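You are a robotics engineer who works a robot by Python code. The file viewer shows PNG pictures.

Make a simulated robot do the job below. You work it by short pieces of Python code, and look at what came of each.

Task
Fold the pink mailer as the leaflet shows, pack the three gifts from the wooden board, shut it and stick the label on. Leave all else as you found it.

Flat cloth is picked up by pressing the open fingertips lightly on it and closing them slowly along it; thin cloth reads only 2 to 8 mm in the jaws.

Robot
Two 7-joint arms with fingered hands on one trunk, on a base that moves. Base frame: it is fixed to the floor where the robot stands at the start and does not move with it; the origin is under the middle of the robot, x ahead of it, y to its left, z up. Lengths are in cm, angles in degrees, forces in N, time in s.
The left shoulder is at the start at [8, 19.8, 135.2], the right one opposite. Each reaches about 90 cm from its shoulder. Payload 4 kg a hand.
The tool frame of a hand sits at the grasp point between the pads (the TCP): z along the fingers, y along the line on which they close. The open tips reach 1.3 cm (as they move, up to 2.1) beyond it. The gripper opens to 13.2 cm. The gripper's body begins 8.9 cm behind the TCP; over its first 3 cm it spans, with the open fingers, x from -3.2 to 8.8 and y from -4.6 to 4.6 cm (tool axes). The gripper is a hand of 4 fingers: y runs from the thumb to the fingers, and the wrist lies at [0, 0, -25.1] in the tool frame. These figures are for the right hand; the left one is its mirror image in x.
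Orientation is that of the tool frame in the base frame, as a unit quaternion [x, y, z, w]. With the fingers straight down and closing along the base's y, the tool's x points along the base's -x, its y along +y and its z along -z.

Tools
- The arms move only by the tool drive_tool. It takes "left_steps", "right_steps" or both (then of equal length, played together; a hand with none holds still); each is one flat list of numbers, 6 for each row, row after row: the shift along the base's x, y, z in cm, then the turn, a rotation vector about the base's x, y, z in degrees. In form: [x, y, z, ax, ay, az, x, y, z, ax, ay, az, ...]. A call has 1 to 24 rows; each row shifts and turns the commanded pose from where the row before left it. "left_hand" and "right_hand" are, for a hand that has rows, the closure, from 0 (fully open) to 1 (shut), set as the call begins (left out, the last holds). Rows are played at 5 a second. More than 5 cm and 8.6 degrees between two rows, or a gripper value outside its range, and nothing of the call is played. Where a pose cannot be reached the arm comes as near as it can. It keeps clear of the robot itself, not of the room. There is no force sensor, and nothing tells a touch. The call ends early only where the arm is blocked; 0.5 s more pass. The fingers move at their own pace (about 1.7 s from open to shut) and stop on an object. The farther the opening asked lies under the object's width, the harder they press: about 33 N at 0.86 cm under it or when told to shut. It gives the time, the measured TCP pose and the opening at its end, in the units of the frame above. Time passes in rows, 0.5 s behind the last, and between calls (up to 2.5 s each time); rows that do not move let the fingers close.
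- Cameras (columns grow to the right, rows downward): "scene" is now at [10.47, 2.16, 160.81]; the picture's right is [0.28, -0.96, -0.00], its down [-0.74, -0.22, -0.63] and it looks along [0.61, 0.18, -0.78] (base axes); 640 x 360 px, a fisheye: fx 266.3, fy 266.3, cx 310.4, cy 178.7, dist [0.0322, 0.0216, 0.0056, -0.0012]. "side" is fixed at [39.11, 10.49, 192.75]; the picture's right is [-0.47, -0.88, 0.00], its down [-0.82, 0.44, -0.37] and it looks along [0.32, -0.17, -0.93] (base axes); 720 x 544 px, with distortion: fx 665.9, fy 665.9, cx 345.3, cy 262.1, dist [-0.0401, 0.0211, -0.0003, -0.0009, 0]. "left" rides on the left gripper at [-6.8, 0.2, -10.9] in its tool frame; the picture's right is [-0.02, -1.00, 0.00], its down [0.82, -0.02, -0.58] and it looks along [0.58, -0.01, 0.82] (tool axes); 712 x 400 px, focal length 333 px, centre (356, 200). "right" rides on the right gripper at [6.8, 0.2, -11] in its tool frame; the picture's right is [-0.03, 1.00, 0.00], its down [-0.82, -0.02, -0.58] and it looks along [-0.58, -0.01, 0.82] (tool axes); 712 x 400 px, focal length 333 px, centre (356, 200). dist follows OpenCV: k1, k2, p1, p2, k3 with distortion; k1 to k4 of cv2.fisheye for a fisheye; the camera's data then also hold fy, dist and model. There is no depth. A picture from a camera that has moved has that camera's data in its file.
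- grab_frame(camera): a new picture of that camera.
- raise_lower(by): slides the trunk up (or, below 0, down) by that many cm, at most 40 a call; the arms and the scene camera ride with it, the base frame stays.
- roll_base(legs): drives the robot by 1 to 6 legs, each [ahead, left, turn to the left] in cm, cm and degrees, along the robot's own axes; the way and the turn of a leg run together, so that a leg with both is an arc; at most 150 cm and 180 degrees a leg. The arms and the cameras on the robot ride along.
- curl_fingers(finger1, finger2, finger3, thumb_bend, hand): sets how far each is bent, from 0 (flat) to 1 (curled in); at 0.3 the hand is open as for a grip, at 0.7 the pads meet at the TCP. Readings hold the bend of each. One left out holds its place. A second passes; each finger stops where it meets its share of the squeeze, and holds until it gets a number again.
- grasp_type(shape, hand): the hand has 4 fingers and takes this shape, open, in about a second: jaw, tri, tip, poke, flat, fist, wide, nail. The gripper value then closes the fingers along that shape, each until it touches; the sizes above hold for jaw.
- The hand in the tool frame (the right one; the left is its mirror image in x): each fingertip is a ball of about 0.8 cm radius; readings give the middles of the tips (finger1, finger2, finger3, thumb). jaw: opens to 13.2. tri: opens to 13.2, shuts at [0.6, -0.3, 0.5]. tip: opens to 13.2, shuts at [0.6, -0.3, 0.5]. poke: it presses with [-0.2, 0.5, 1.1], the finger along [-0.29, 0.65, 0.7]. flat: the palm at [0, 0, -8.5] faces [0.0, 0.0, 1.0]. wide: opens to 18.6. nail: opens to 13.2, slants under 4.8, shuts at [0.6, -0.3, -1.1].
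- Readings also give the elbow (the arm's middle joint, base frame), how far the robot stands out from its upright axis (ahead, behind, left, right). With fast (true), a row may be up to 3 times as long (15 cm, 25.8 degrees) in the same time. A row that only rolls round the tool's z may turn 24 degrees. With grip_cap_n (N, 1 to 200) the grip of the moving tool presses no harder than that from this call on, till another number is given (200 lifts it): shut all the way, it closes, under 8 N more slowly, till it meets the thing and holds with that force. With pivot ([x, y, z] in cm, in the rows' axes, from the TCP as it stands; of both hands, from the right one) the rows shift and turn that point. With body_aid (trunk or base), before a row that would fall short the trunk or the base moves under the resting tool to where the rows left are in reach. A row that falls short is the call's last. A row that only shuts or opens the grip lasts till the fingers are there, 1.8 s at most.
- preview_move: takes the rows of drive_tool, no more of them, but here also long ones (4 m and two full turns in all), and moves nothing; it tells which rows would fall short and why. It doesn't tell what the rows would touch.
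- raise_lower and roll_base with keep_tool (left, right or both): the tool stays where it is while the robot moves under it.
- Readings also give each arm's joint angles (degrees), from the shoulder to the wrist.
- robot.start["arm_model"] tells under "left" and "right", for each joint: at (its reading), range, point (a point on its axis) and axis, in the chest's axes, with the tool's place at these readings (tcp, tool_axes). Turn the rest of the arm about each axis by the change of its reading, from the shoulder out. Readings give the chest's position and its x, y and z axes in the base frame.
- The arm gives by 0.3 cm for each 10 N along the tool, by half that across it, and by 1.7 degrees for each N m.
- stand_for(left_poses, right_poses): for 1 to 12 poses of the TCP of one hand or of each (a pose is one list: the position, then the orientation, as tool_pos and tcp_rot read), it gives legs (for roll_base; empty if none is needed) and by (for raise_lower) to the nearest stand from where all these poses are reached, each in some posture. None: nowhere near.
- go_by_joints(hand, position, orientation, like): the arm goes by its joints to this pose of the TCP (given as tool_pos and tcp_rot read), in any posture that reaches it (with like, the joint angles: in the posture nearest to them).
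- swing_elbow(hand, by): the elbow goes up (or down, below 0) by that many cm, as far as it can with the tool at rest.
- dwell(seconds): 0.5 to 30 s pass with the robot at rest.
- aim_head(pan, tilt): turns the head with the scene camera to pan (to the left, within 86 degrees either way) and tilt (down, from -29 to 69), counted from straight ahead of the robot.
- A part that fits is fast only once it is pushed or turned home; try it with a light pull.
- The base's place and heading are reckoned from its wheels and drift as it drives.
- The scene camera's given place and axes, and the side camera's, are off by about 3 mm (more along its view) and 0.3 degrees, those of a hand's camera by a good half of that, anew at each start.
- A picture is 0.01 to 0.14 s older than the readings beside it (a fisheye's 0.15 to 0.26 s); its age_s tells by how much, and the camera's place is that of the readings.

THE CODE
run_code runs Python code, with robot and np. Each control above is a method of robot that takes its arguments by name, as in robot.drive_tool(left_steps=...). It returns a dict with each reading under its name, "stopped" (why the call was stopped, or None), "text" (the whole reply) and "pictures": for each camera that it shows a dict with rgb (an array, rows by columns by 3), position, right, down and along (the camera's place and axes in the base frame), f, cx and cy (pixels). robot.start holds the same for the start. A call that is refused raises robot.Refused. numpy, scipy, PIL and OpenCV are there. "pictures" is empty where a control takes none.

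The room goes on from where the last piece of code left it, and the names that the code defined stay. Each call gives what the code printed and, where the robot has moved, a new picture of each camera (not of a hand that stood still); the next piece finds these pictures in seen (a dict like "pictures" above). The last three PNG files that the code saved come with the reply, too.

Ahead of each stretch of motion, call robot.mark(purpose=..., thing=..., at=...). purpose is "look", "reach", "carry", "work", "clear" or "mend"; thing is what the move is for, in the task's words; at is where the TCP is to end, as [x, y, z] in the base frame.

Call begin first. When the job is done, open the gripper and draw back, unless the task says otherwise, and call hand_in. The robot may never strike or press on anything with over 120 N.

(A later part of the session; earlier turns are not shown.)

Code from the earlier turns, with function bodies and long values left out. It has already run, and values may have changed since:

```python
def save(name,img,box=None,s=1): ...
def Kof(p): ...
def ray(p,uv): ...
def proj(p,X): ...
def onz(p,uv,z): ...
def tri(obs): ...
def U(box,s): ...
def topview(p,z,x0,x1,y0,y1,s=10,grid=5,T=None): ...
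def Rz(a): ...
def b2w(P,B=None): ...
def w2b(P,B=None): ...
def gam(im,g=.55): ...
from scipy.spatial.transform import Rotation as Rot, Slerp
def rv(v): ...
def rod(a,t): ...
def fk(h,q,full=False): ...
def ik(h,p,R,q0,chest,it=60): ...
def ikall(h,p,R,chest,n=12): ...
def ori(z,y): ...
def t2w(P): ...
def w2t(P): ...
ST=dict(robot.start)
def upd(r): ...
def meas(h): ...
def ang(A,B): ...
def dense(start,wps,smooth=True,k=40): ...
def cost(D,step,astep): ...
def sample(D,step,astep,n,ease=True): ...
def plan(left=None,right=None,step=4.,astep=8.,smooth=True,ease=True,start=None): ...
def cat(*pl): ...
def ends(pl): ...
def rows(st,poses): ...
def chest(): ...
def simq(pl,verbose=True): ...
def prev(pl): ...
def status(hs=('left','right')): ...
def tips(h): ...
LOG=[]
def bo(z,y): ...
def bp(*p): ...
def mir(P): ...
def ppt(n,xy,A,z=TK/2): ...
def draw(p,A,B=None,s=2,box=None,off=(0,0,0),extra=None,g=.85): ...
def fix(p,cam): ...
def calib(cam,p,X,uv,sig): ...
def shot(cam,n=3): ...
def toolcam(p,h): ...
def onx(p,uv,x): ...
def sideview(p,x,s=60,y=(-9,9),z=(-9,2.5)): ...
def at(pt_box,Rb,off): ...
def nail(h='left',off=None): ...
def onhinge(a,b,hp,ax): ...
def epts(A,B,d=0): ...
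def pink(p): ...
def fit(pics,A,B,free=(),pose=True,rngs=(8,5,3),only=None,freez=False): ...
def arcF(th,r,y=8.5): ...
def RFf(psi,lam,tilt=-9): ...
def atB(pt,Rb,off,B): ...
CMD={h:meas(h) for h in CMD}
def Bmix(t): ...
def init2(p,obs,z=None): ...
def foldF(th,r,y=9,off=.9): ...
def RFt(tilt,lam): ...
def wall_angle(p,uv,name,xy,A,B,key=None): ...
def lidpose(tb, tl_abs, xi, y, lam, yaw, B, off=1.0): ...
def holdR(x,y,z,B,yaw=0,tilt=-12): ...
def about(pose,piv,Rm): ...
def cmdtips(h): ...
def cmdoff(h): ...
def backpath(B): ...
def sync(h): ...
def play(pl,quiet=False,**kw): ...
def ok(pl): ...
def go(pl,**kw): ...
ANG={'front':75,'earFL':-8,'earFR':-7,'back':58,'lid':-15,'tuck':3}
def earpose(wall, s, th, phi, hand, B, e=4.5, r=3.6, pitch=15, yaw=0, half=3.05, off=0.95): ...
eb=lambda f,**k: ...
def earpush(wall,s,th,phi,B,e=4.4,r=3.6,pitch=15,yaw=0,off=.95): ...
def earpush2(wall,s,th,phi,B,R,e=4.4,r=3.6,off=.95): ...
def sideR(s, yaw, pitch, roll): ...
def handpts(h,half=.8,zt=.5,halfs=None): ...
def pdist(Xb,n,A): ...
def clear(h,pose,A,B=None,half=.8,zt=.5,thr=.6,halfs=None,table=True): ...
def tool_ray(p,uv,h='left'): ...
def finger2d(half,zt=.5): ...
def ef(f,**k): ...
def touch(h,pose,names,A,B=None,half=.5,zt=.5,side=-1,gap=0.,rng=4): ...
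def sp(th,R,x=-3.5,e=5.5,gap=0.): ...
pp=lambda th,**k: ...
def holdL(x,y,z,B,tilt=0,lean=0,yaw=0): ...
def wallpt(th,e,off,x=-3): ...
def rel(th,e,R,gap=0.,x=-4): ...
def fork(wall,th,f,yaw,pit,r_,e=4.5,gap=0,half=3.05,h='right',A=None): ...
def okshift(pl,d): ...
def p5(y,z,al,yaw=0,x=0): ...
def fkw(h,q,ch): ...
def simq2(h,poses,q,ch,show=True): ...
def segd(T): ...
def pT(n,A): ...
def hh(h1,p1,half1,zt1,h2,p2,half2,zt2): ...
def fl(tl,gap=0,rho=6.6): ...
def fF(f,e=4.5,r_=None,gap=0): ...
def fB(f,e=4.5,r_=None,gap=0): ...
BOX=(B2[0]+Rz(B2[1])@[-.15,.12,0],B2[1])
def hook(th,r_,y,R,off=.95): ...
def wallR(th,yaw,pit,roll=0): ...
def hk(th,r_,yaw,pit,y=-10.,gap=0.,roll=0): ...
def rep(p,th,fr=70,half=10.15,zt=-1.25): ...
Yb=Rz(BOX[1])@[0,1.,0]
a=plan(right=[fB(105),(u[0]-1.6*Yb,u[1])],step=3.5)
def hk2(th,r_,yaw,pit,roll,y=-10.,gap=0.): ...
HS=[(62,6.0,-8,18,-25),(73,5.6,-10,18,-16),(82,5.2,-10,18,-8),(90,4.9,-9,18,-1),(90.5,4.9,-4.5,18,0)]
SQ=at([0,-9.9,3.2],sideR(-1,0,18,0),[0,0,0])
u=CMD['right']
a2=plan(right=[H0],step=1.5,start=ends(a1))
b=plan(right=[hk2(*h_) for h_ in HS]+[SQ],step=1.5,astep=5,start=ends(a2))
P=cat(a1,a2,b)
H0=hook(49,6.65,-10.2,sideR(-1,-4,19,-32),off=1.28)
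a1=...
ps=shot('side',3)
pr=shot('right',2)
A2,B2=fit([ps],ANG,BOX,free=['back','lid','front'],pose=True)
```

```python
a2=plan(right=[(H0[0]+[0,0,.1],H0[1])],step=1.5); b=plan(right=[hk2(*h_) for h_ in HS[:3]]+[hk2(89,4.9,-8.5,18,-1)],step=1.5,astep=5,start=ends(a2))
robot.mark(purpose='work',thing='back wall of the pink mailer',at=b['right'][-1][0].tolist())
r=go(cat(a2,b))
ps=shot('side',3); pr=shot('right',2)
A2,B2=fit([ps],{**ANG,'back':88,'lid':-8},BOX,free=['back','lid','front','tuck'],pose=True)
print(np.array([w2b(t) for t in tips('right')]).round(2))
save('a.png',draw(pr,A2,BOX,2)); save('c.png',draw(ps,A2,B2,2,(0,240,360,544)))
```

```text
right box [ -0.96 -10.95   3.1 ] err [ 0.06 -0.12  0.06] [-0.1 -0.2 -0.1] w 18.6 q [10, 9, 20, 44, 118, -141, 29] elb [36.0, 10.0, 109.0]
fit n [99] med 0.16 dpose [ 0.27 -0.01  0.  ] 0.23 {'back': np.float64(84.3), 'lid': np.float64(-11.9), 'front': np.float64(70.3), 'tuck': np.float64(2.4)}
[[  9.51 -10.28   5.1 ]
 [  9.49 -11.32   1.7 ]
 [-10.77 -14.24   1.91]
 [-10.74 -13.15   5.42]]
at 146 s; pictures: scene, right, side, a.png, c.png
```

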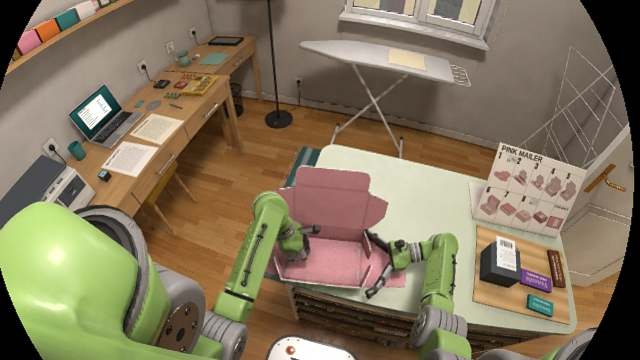

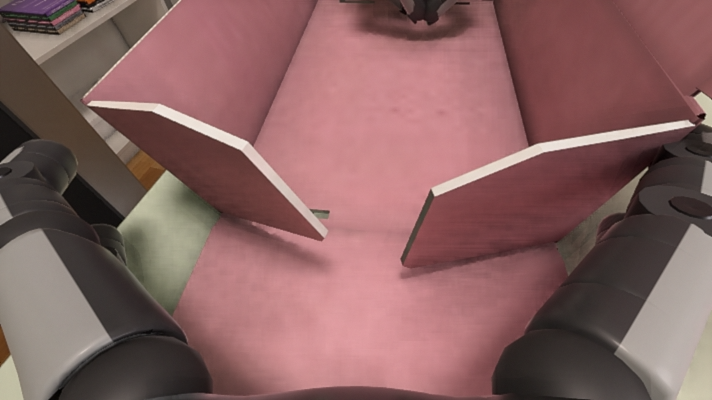

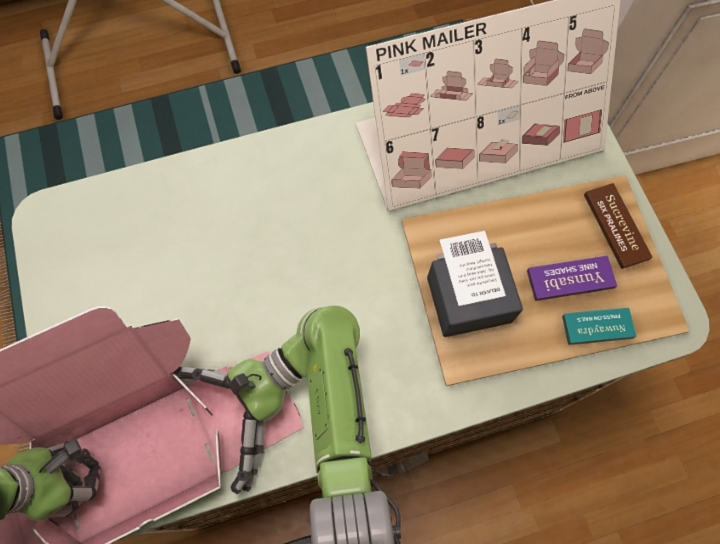

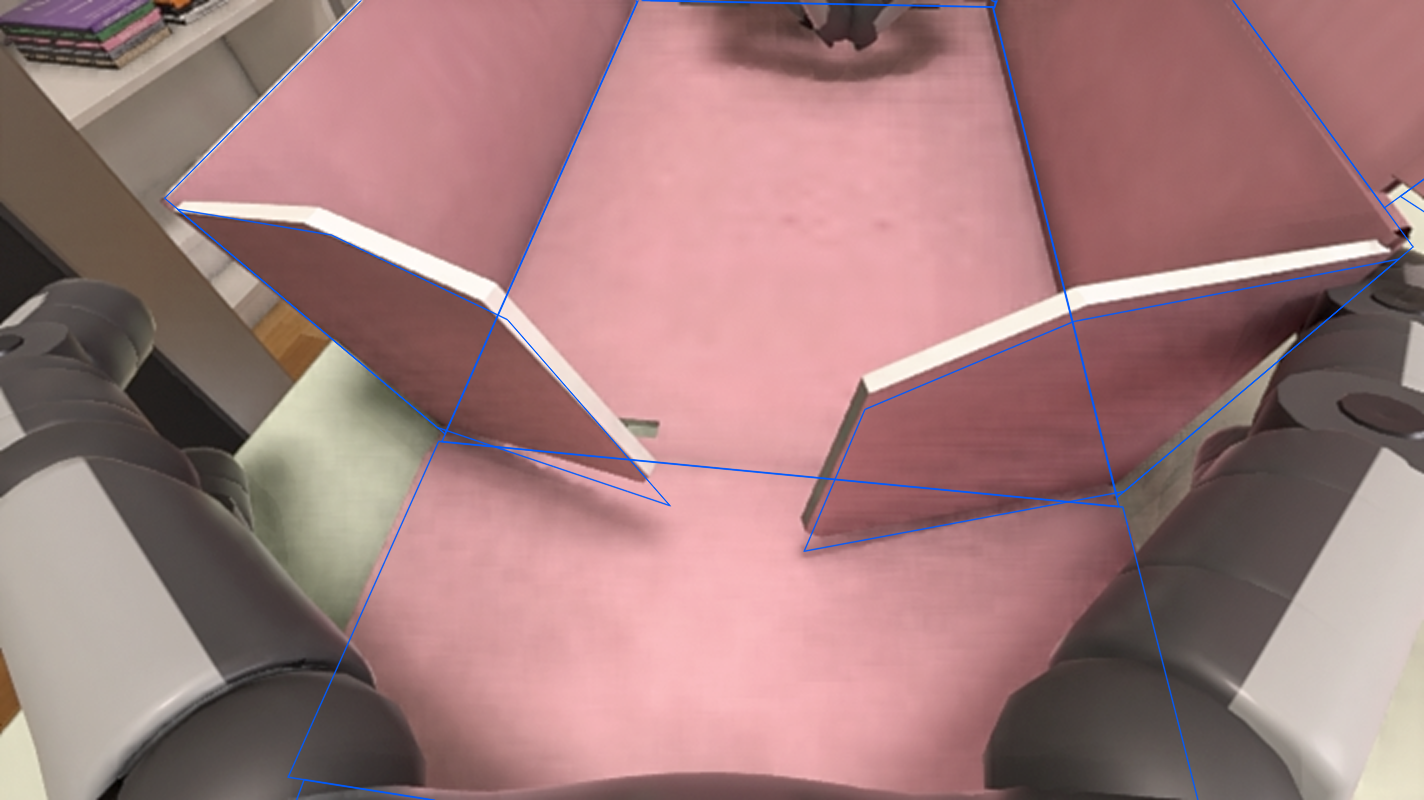

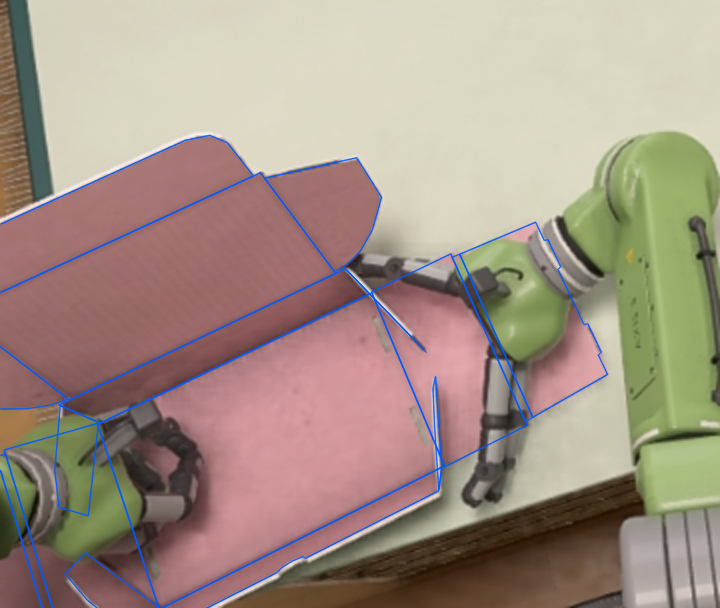

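```python
SQ=at([0,-9.6,3.15],sideR(-1,0,18,0),[0,0,0])
b=plan(right=[at([-1.3,-10.1,2.9],sideR(-1,-4.5,18,0),[0,0,0]),at([-1.0,-9.55,2.95],sideR(-1,-1,18,0),[0,0,0]),SQ],step=1.,astep=4)
robot.mark(purpose='work',thing='front and back walls of the pink mailer',at=SQ[0].tolist())
r=go(b)
r=go({'right':[SQ]*2},right_hand=.15,grip_cap_n=12)
ps=shot('side',3); pr=shot('right',2)
A2,B2=fit([ps],{**ANG,'back':88,'lid':-11,'front':88},BOX,free=['back','lid','front','tuck'],pose=True)
print(np.array([w2b(t) for t in tips('right')]).round(2),ST['right_fingertips'])
save('a.png',draw(pr,A2,BOX,2)); save('c.png',draw(ps,A2,B2,2,(0,240,360,544)))
```

```text
right box [ 0.02 -9.76  3.17] err [ 0.02 -0.16  0.02] [0.1 0.1 0.2] w 18.41 q [10, 2, 21, 52, 114, -130, 26] elb [33.0, 12.0, 108.0]
right box [-0.04 -9.76  3.15] err [-0.04 -0.16 -0.  ] [0.1 0.  0.1] w 17.32 q [10, 2, 21, 52, 114, -130, 26] elb [33.0, 12.0, 108.0]
fit n [83] med 0.27 dpose [ 0.15 -0.02  0.  ] -0.04 {'back': np.float64(80.7), 'lid': np.float64(-8.0), 'front': np.float64(81.6), 'tuck': np.float64(-5.7)}
[[  9.84 -10.03   5.17]
 [  8.93 -10.63   1.61]
 [ -9.01 -10.77   1.62]
 [ -9.77 -10.28   5.17]] [[1.83, 9.88, -0.9], [-1.74, 8.97, -0.37], [-1.76, -8.97, -0.47], [1.77, -9.73, -1.1]]
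at 150 s; pictures: scene, right, side, a.png, c.png
```

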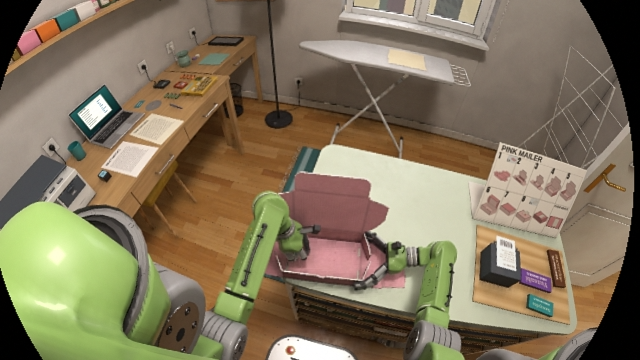

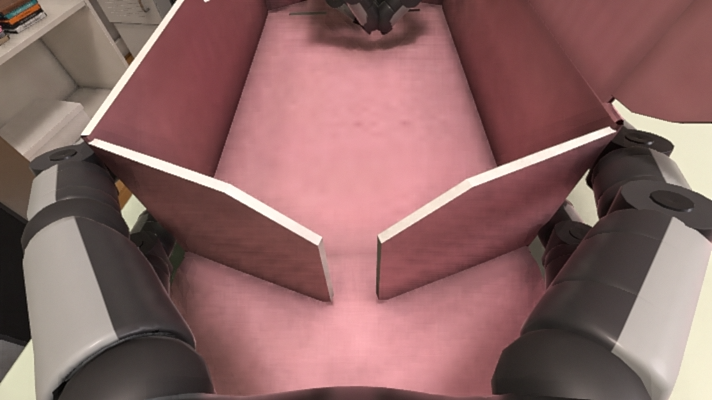

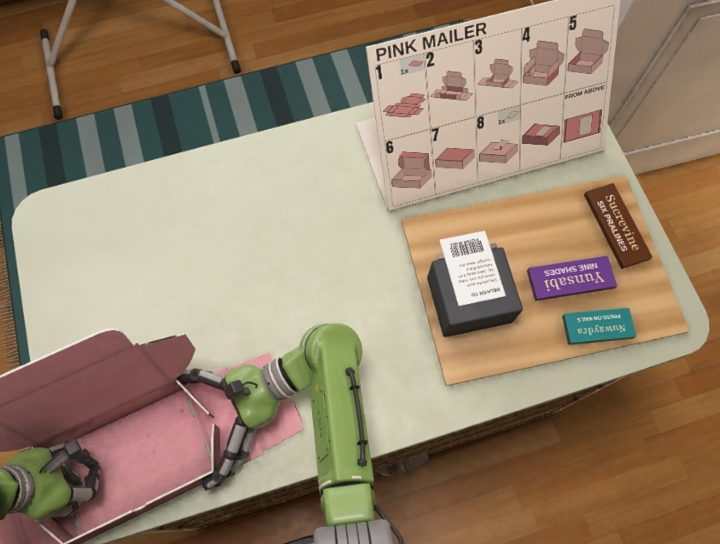

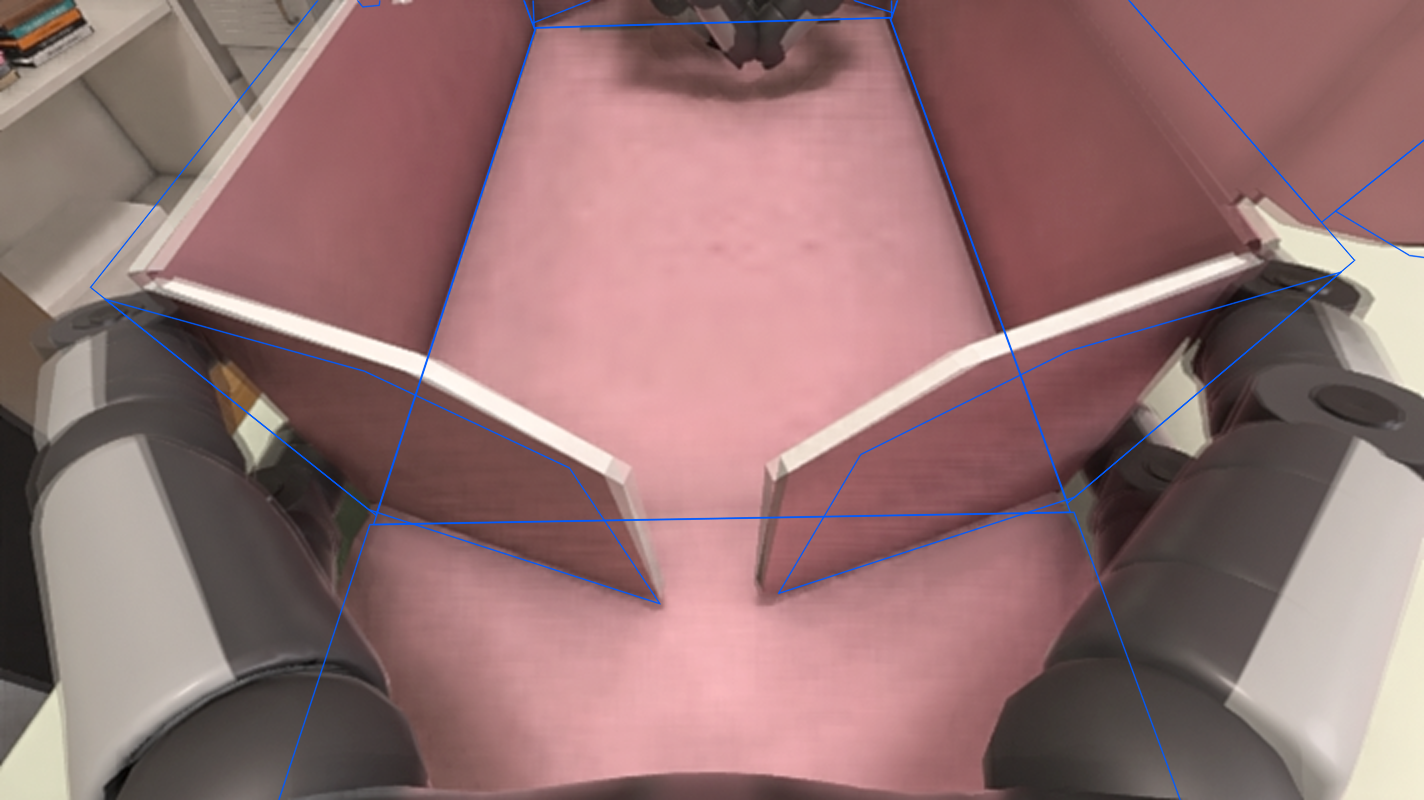

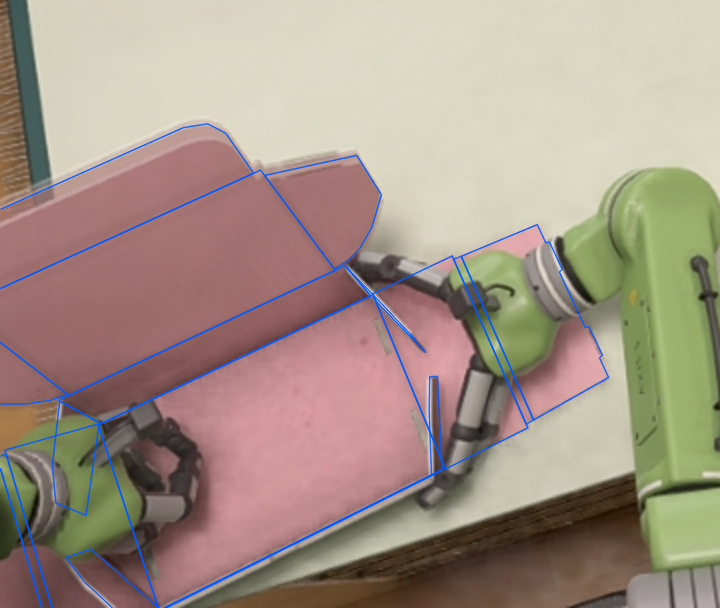

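```python
r=robot.grab_frame(camera='right'); print([k for k in r.keys()][:30]); upd(r); print(ST['right_fingertips'],ST['right_width'])
ps=shot('side',3); pr=shot('right',2); pl=shot('left',2)
A2,B2=fit([ps],{**ANG,'back':90,'lid':-10,'front':90},BOX,free=['back','lid','front','tuck'],pose=True)
save('a.png',draw(pr,A2,BOX,2)); save('c.png',draw(ps,A2,B2,2,(0,240,360,544))); save('b.png',draw(pl,{**A2,'earBL':85,'earFL':85},B2,2))
```

```text
['stopped', 'text', 'taken', 'pictures']
[[1.83, 9.88, -0.9], [-1.74, 8.97, -0.37], [-1.76, -8.97, -0.47], [1.77, -9.73, -1.1]] 17.32
fit n [89] med 0.18 dpose [0.15 0.02 0.  ] -0.03 {'back': np.float64(92.5), 'lid': np.float64(-10.8), 'front': np.float64(94.3), 'tuck': np.float64(1.4)}
at 150 s; pictures: a.png, c.png, b.png
```

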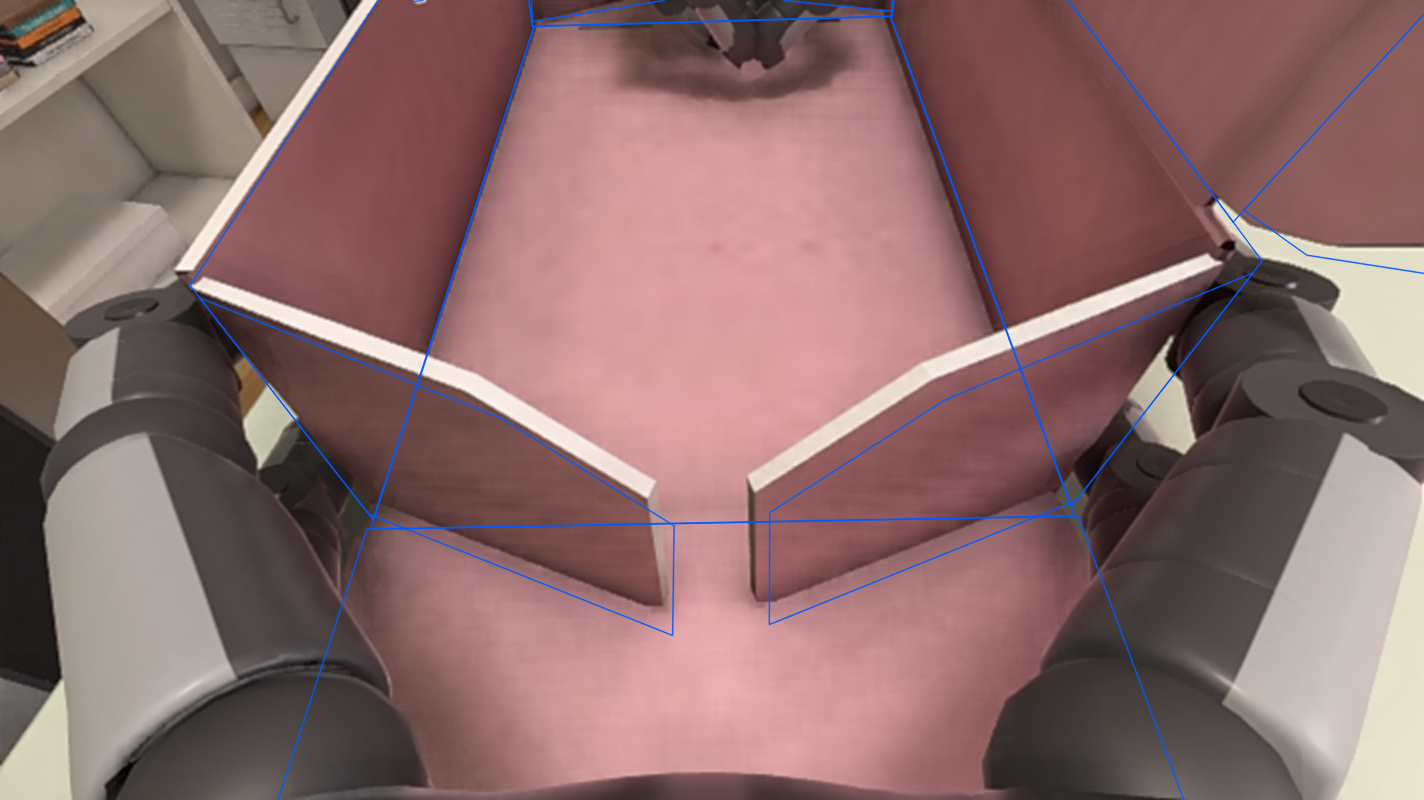

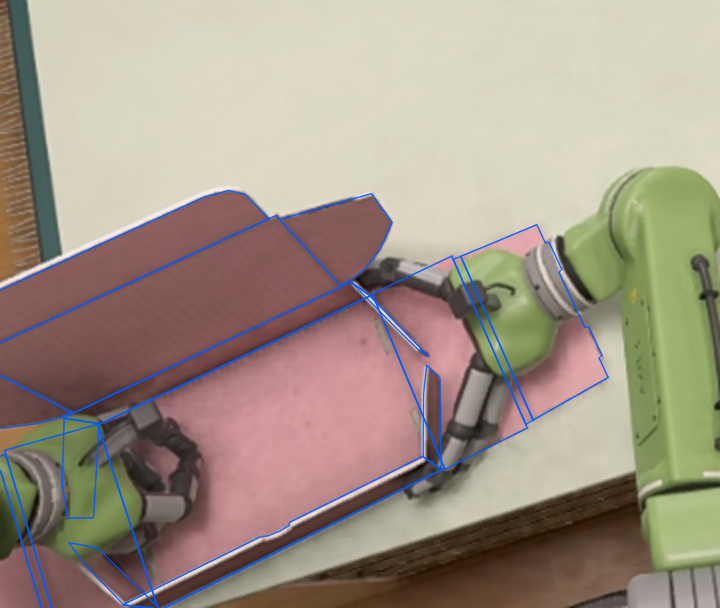

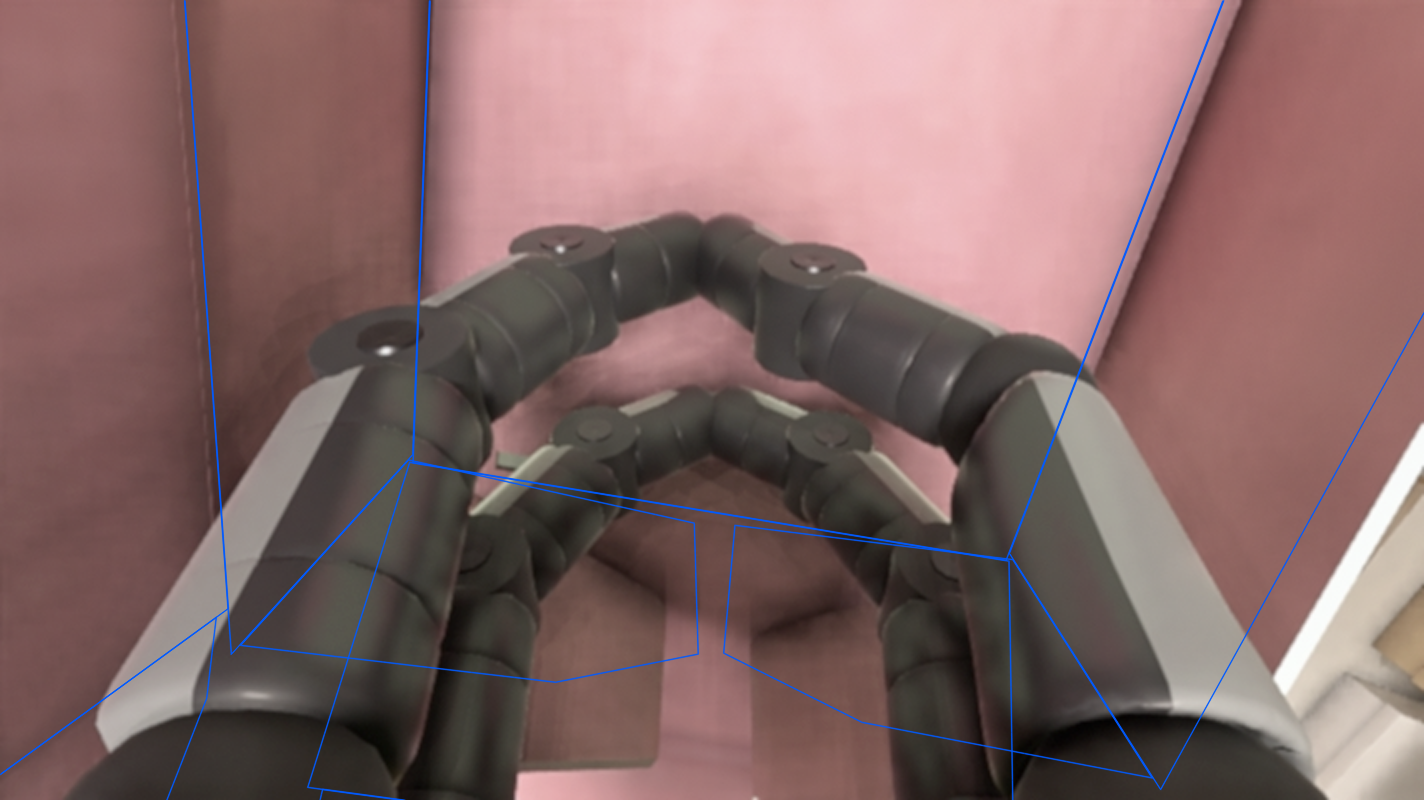

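```python
pc=shot('scene',4)
ANG.update(back=92.5,front=93.5,lid=-10.8,tuck=1.5,earBL=68,earFL=64,earBR=70,earFR=70); BOX=(B2[0]+Rz(B2[1])@[-.1,.1,0],B2[1])
save('a.png',gam(pc['rgb'],.8),(230,190,330,300),8); save('c.png',gam(ps['rgb'],.7),(0,420,130,544),7)
save('b.png',draw(pl,{**ANG,'sideL':10},BOX,2,g=.6))
```

```text
at 150 s; pictures: a.png, c.png, b.png
```

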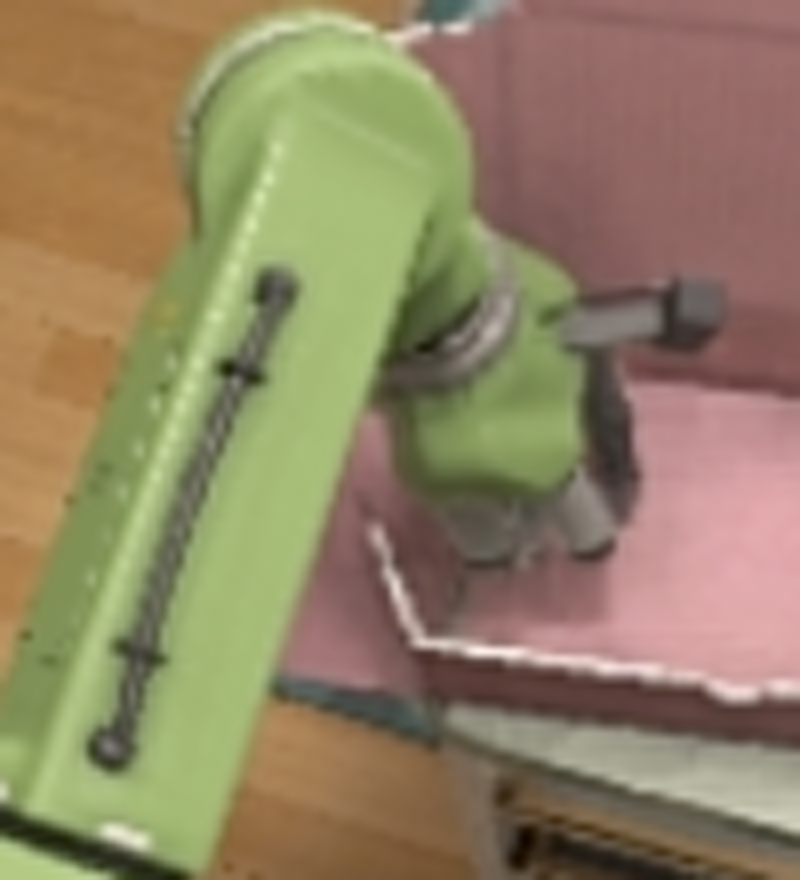

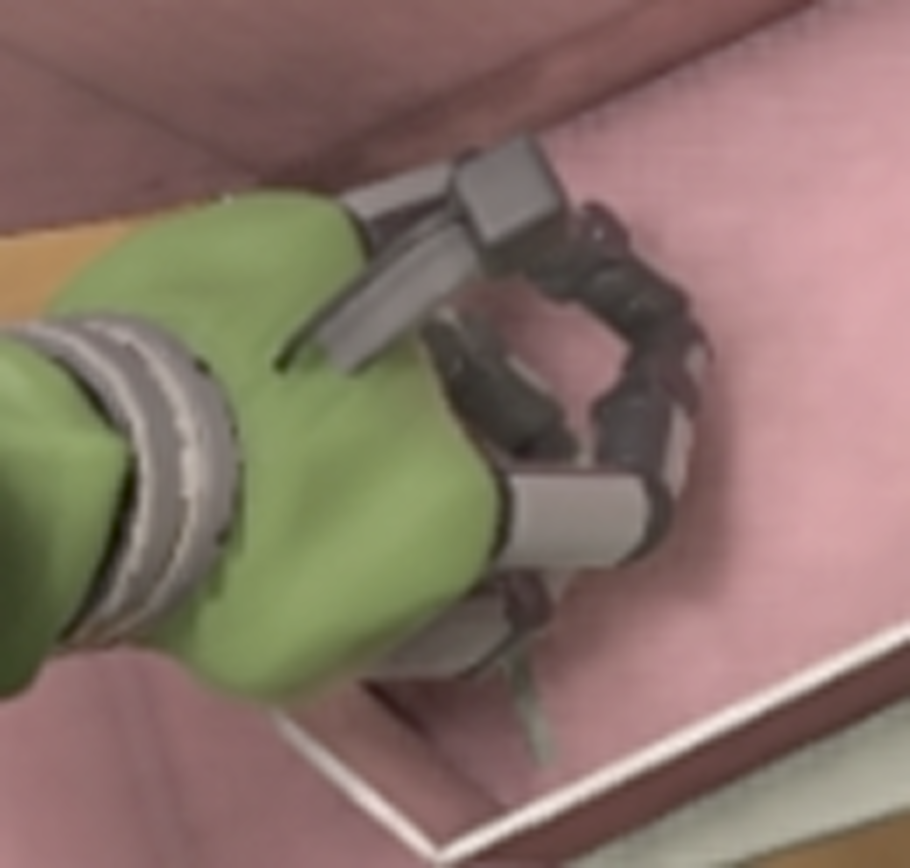

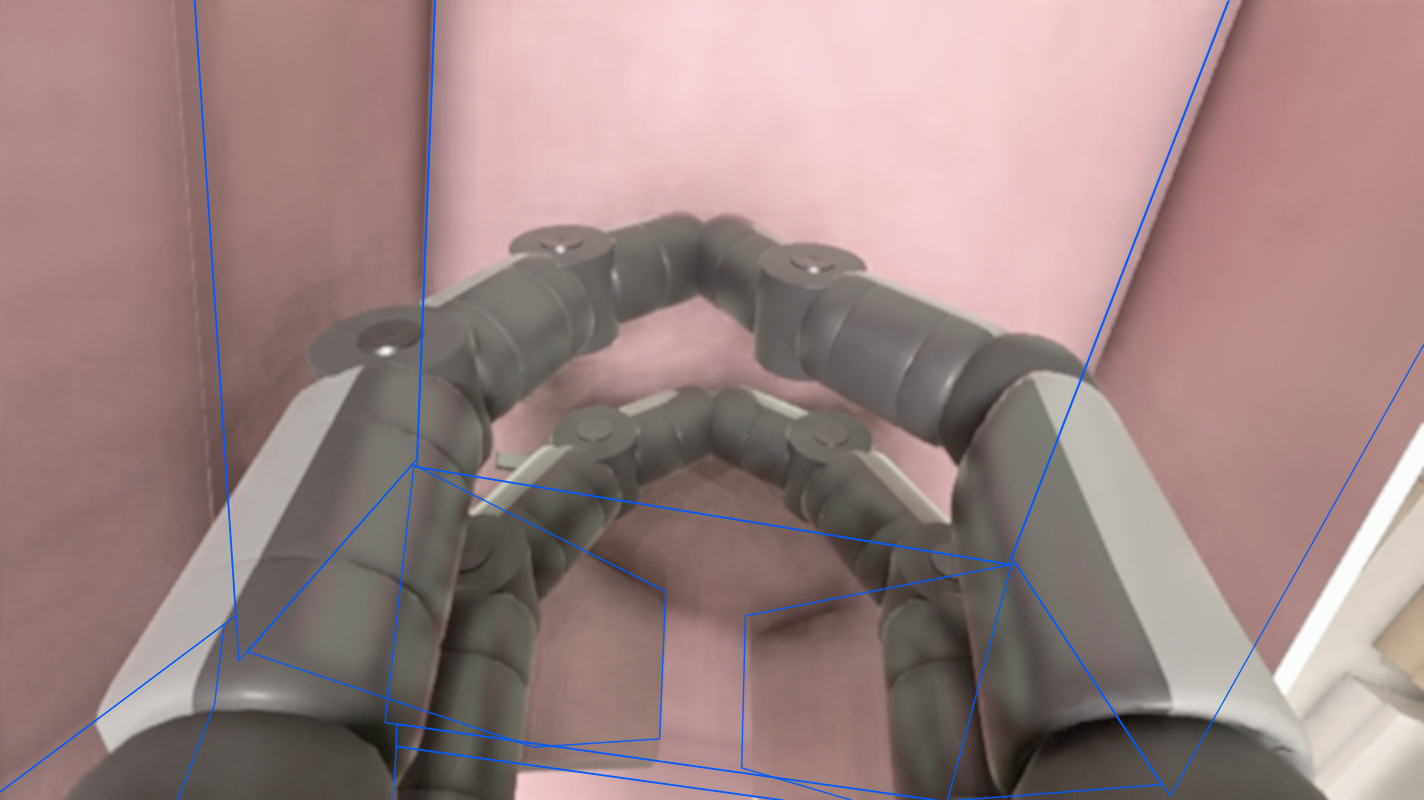

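```python
ANG.update(back=92,front=92.5,sideL=0,earBL=68,earFL=61)
def LR(al,yaw=0): return rv([0,0,yaw])@rv([-al,0,0])@ori([0,0,-1],[0,-1,0])
def earsL(f,al=32,z=2.8,half=.5,gap=0.):
    A={**ANG,'earBL':f,'earFL':f}; R=LR(al); P,Rr,N=handpts('left',half,.5)
    for y in np.arange(24,8,-.04):
        p=atB([0,y,z],R,[0,0,.5],BOX); Xb=(p[0]+P@p[1].T-BOX[0])@Rz(BOX[1])
        if min((pdist(Xb,n,A)-Rr).min() for n in('earBL','earFL'))<=gap: return p
E0=earsL(61,gap=1.); E1=earsL(96); print(w2b(E0[0]).round(1),w2b(E1[0]).round(1),clear('left',E1,{**ANG,'earBL':96,'earFL':96},half=.5,thr=1.5))
Rc=Rz(-BOX[1])@CMD['left'][1]; S=Slerp([0,1],Rot.from_matrix([Rc,LR(32)]))
a=plan(left=[at([.6,7.4,7],S(.1).as_matrix(),[0,0,0]),at([0,11,10],S(.45).as_matrix(),[0,0,0]),at([0,17,9],S(.85).as_matrix(),[0,0,0]),E0],step=3.5)
b=plan(left=[E1],step=1.3,start=ends(a)); simq(cat(a,b)); print(ok(cat(a,b)))
print([clear('left',p,ANG,half=.5,thr=1.) for p in a['left']])
HF=3.9
def under(th,al,yaw,e=12.,gap=0.,x=-1):
    A={**ANG,'sideL':th}; return touch('left',atB(wallpt(th,e,0,x),LR(al,yaw),[0,HF,.5],BOX),['sideL','spineL','innerL'],A,half=HF,gap=gap,rng=8)
for al,yw in ((75,30),(70,25),(65,20)):
    U0=under(0,al,yw,gap=.6,e=11.3)
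    c=plan(left=[(b2w([0,21,5]),Rz(BOX[1])@LR(42,5)),(b2w([-1,30,1]),Rz(BOX[1])@LR(60,yw*.7)),(U0[0]+4.3*Yb,U0[1]),U0],start=ends(b))
    d=plan(left=[under(t,al+(58-al)*t/90,yw+(12-yw)*t/90) for t in (15,30,45,60,75,90)],start=ends(c),step=2.5)
    print(al,yw,w2b(U0[0]).round(1),clear('left',U0,ANG,half=HF,thr=1)); simq(cat(a,b,c,d)); print(okshift(cat(a,b,c,d),[0,0,0]))
```

```text
[ 0.  18.   3.2] [ 0.  13.1  3.2] {'earFL': ('f1m', -0.0), 'earBL': ('f2m', -0.0)}
left n 19 ikerr 0.01 end [  24.  -22.   38.   86.   84. -137.  -45.] min [   1.  -39.   38.   78.   56. -150.  -47.] max [  32.  -20.   63.   88.   94. -118.   57.]
True
[{}, {}, {}, {}, {}, {}, {}, {}, {}, {}, {}, {}, {}, {'earFL': ('f1m', 1.0)}]
75 30 [-1.7 24.2 -8.3] {'innerL': ('f1p', 0.6)}
left n 40 ikerr 0.01 end [  44.  -25.   39.   84.  120. -150.  -35.] min [   1.  -39.   -6.   27.   56. -155.  -99.] max [  69.   26.   63.   88.  126. -118.   57.]
every row is in reach
70 25 [-1.8 24.6 -8.6] {'innerL': ('f1p', 0.6)}
left n 40 ikerr 0.02 end [  44.  -25.   38.   84.  120. -150.  -34.] min [   1.  -39.   -4.   33.   56. -157.  -94.] max [  67.   24.   63.   88.  126. -118.   57.]
every row is in reach
65 20 [-1.7 24.9 -8.7] {'innerL': ('f1p', 0.6)}
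left n 40 ikerr 0.01 end [  44.  -24.   37.   85.  121. -151.  -34.] min [   1.  -39.   -3.   37.   56. -159.  -91.] max [  65.   23.   63.   88.  127. -118.   57.]
every row is in reach
at 150 s; pictures: scene, side
```

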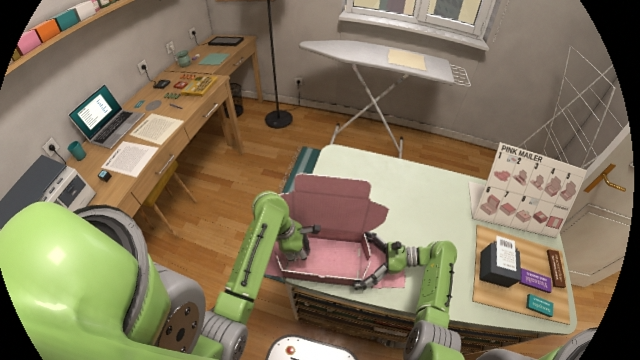

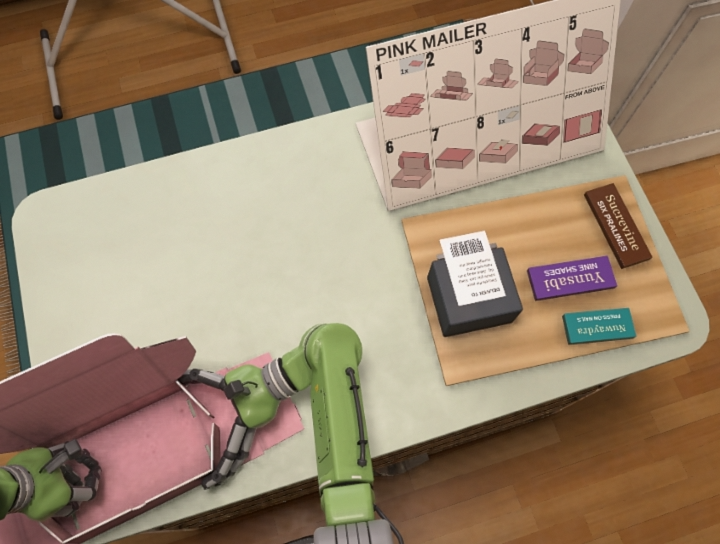

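```python
robot.mark(purpose='reach',thing='left ears of the pink mailer',at=E0[0].tolist())
r=go(a); print(ST['right_fingertips'],ST['right_width']); status(['right'])
ps=shot('side',3); pl=shot('left',2); pr=shot('right',2)
A2,B2=fit([ps],ANG,BOX,free=['back','lid','front','tuck'],pose=True)
save('a.png',draw(pl,A2,BOX,2)); save('c.png',draw(ps,A2,B2,2,(0,240,360,544))); save('b.png',draw(pr,A2,BOX,1.5))
```

```text
STOPPED: stopped in row 6 (left hand): the arm was blocked (arm near the robot's body); the commanded pose is now the measured one
!! ["stopped in row 6 (left hand): the arm was blocked (arm near the robot's body); the commanded pose is now the measured one"]
left box [0.23 8.16 8.66] err [ 0.09 -0.12 -0.03] [0. 0. 0.] w 0.0 q [6, -40, 64, 85, 64, -127, 41] elb [29.0, 54.0, 112.0]
Traceback (most recent call last):
  File "code107", line 2, in <module>
    r=go(a); print(ST['right_fingertips'],ST['right_width']); status(['right'])
  File "code54", line 27, in go
    assert ok(pl); r=play(pl,**kw); assert not r['bad']; return r
                                           ^^^^^^^^^^^^
AssertionError
at 152 s; pictures: scene, left, side
```

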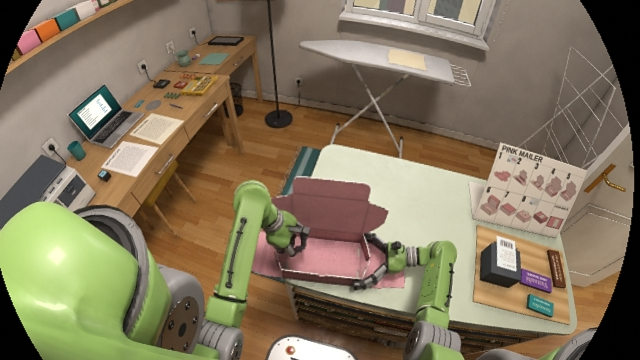

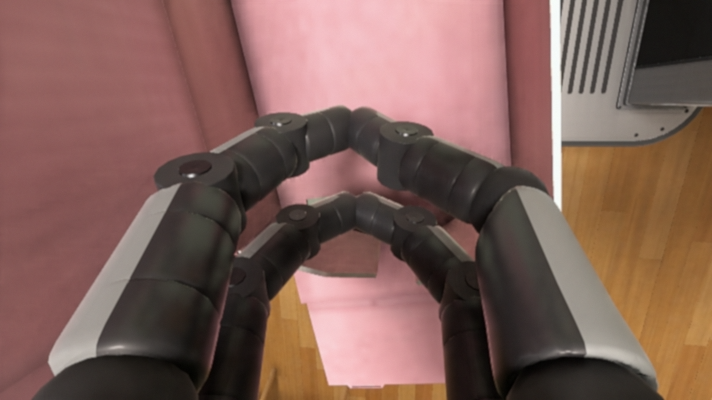

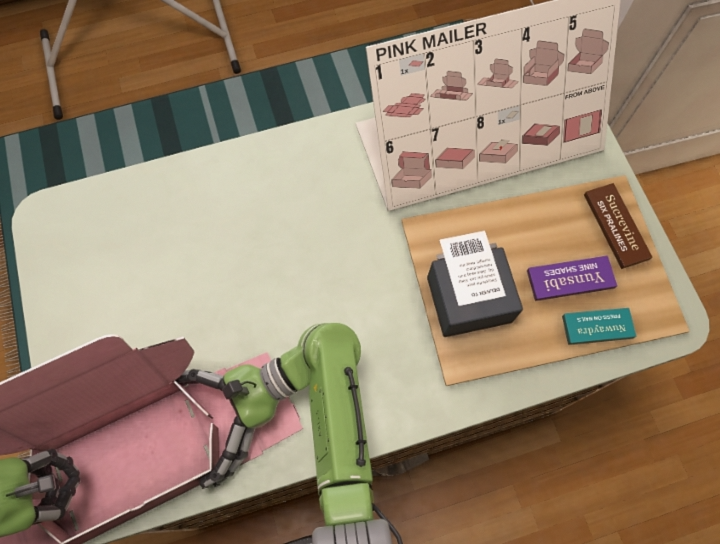

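```python
print(LOG[-1][:1500])
ch=chest(); q=np.array(ST['left_joint angles'],float); _,_,psj,ax=fk('left',q,True); print(psj.round(1))
Rc=Rz(-BOX[1])@CMD['left'][1]; S=Slerp([0,1],Rot.from_matrix([Rc,LR(32)]))
a=plan(left=[at([.8,12,9.2],S(.3).as_matrix(),[0,0,0]),at([.6,17,8.3],S(.8).as_matrix(),[0,0,0]),E0],step=2.5,astep=6)
simq(a); print(ok(a)); print([clear('left',p,ANG,half=.5,thr=1.) for p in a['left']])
qq=q.copy()
for p,R in a['left']: qq,e=ik('left',p,R,qq,ch); print(qq.round(0),fk('left',qq,True)[2][2:4].round(0).tolist())
```

```text
clock: 151.5
left_tool_pos: [61.32, 43.47, 94.51]
left_tcp_rot: [0.775, 0.607, -0.075, 0.158]
left_width: 0.0
left_shape: jaw
left_bend: [0.71, 0.72, 0.71, 0.71]
left_fingertips: [[-1.85, 0.56, 0.55], [1.79, 0.33, 0.38], [1.79, -0.5, 0.41], [-1.93, -0.3, 0.39]]
left_joint angles: [5.6, -40.5, 63.7, 85.2, 64.5, -126.7, 40.7]
left_elbow: [29.27, 54.28, 112.09]
right_tool_pos: [60.67, 25.53, 89.12]
right_tcp_rot: [0.578, 0.566, 0.42, -0.412]
right_width: 16.16
right_shape: wide
right_bend: [0.24, 0.24, 0.22, 0.07]
right_fingertips: [[1.8, 8.13, -0.15], [-1.8, 8.08, -0.03], [-1.82, -8.28, -0.17], [1.82, -8.19, -0.22]]
right_joint angles: [10.4, 2.1, 21.1, 52.6, 114.2, -130.0, 27.0]
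right_elbow: [33.35, 11.58, 108.09]
left joints allow a turn about the tool's z of: [230.0, -140.0]
trunk travel left (down, up): [-79.7, 4.3]
robot x, y, heading: [18.71, 36.41, -10.1]
stands out: [52.8, 27.5, 29.0, 32.5]
chest position: [19.18, 36.22, 138.67]
chest axes: [[0.9844, -0.1761, -0.0017], [0.1761, 0.9844, 0.0002], [0.0016, -0.0004, 1.0]]
head pan, tilt: [16.3, 50.8]
stopped in row 6 (left hand): the arm was blocked (arm near the robot's body); the commanded pose is now the measured one
[[  7.9  19.7  10. ]
 [  7.9  19.7   0. ]
 [ -3.   18.7 -12.8]
 [  6.9  19.6 -26.8]
 [ 17.3  20.7 -27.1]
 [ 36.9  22.6 -20.5]
 [ 37.8  20.4 -27.1]]
left n 14 ikerr 0.01 end [  32.  -22.   41.   81.   88. -144.  -47.] min [   7.  -40.   41.   80.   66. -148.  -47.] max [  32.  -22.   63.   86.   92. -128.   37.]
True
[{}, {}, {}, {}, {}, {}, {}, {}, {}, {}, {}, {}, {}, {'earFL': ('f1m', 1.0)}]
[   7.  -40.   63.   86.   66. -128.   37.] [[-3.0, 18.0, -13.0], [7.0, 20.0, -27.0]]
[  10.  -40.   63.   86.   68. -129.   30.] [[-3.0, 18.0, -13.0], [7.0, 20.0, -27.0]]
[  13.  -39.   62.   86.   71. -131.   23.] [[-2.0, 17.0, -13.0], [7.0, 20.0, -27.0]]
[  15.  -38.   61.   86.   73. -133.   16.] [[-2.0, 17.0, -13.0], [8.0, 20.0, -27.0]]
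[  18.  -37.   60.   86.   76. -134.   10.] [[-2.0, 17.0, -13.0], [8.0, 20.0, -27.0]]
[  20.  -36.   59.   86.   79. -136.    4.] [[-1.0, 16.0, -14.0], [8.0, 20.0, -28.0]]
[  23.  -35.   58.   85.   81. -139.   -3.] [[-1.0, 16.0, -14.0], [8.0, 20.0, -28.0]]
[  25.  -33.   58.   84.   84. -141.   -9.] [[-1.0, 16.0, -14.0], [9.0, 20.0, -28.0]]
[  27.  -32.   57.   83.   87. -143.  -14.] [[-0.0, 16.0, -14.0], [9.0, 20.0, -28.0]]
[  28.  -31.   56.   82.   89. -146.  -20.] [[0.0, 16.0, -14.0], [10.0, 21.0, -28.0]]
[  29.  -29.   55.   81.   92. -148.  -25.] [[1.0, 16.0, -15.0], [10.0, 21.0, -28.0]]
[  31.  -27.   51.   80.   92. -148.  -33.] [[1.0, 16.0, -15.0], [10.0, 21.0, -29.0]]
[  31.  -23.   45.   81.   90. -145.  -42.] [[2.0, 16.0, -15.0], [10.0, 21.0, -30.0]]
[  32.  -22.   41.   81.   88. -144.  -47.] [[3.0, 16.0, -16.0], [10.0, 21.0, -30.0]]
at 152 s; pictures: scene, side
```

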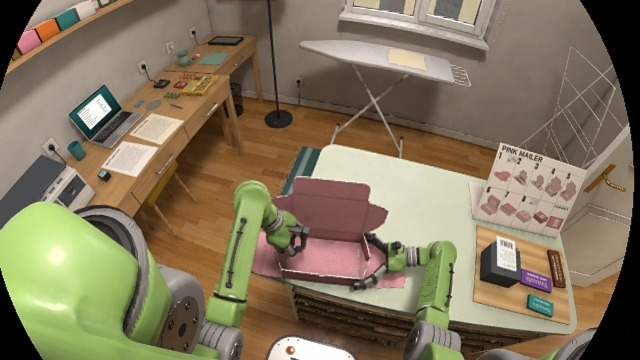

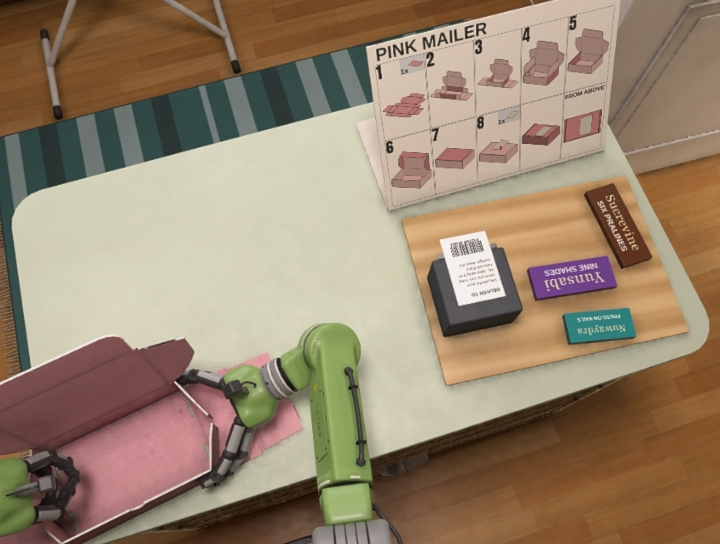

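```python
r=play(a); print(ST['right_fingertips'],ST['right_width']); status(['right'])
ps=shot('side',3); pl=shot('left',2); pr=shot('right',2)
A2,B2=fit([ps],ANG,BOX,free=['back','lid','front','tuck'],pose=True)
save('a.png',draw(pl,A2,BOX,2)); save('c.png',draw(ps,A2,B2,2,(0,240,360,544))); save('b.png',draw(pr,A2,BOX,1.5))
```

```text
left box [-0.05 17.96  3.25] err [-0.05 -0.03  0.03] [-0.1  0.2  0.2] w 0.0 q [32, -23, 44, 79, 88, -143, -48] elb [33.0, 55.0, 108.0]
[[1.83, 8.03, 0.03], [-1.83, 8.01, 0.02], [-1.83, -8.23, -0.04], [1.82, -8.19, -0.22]] 16.11
right box [-0.04 -9.74  3.25] err [ 0.06  0.05 -0.01] [-0.1 -0.  -0.1] w 16.11 q [10, 2, 22, 53, 114, -130, 28] elb [33.0, 12.0, 108.0]
fit n [90] med 0.15 dpose [0.11 0.21 0.  ] 0.21 {'back': np.float64(93.0), 'lid': np.float64(-10.9), 'front': np.float64(94.1), 'tuck': np.float64(0.9)}
at 156 s; pictures: scene, left, side, a.png, c.png, b.png
```

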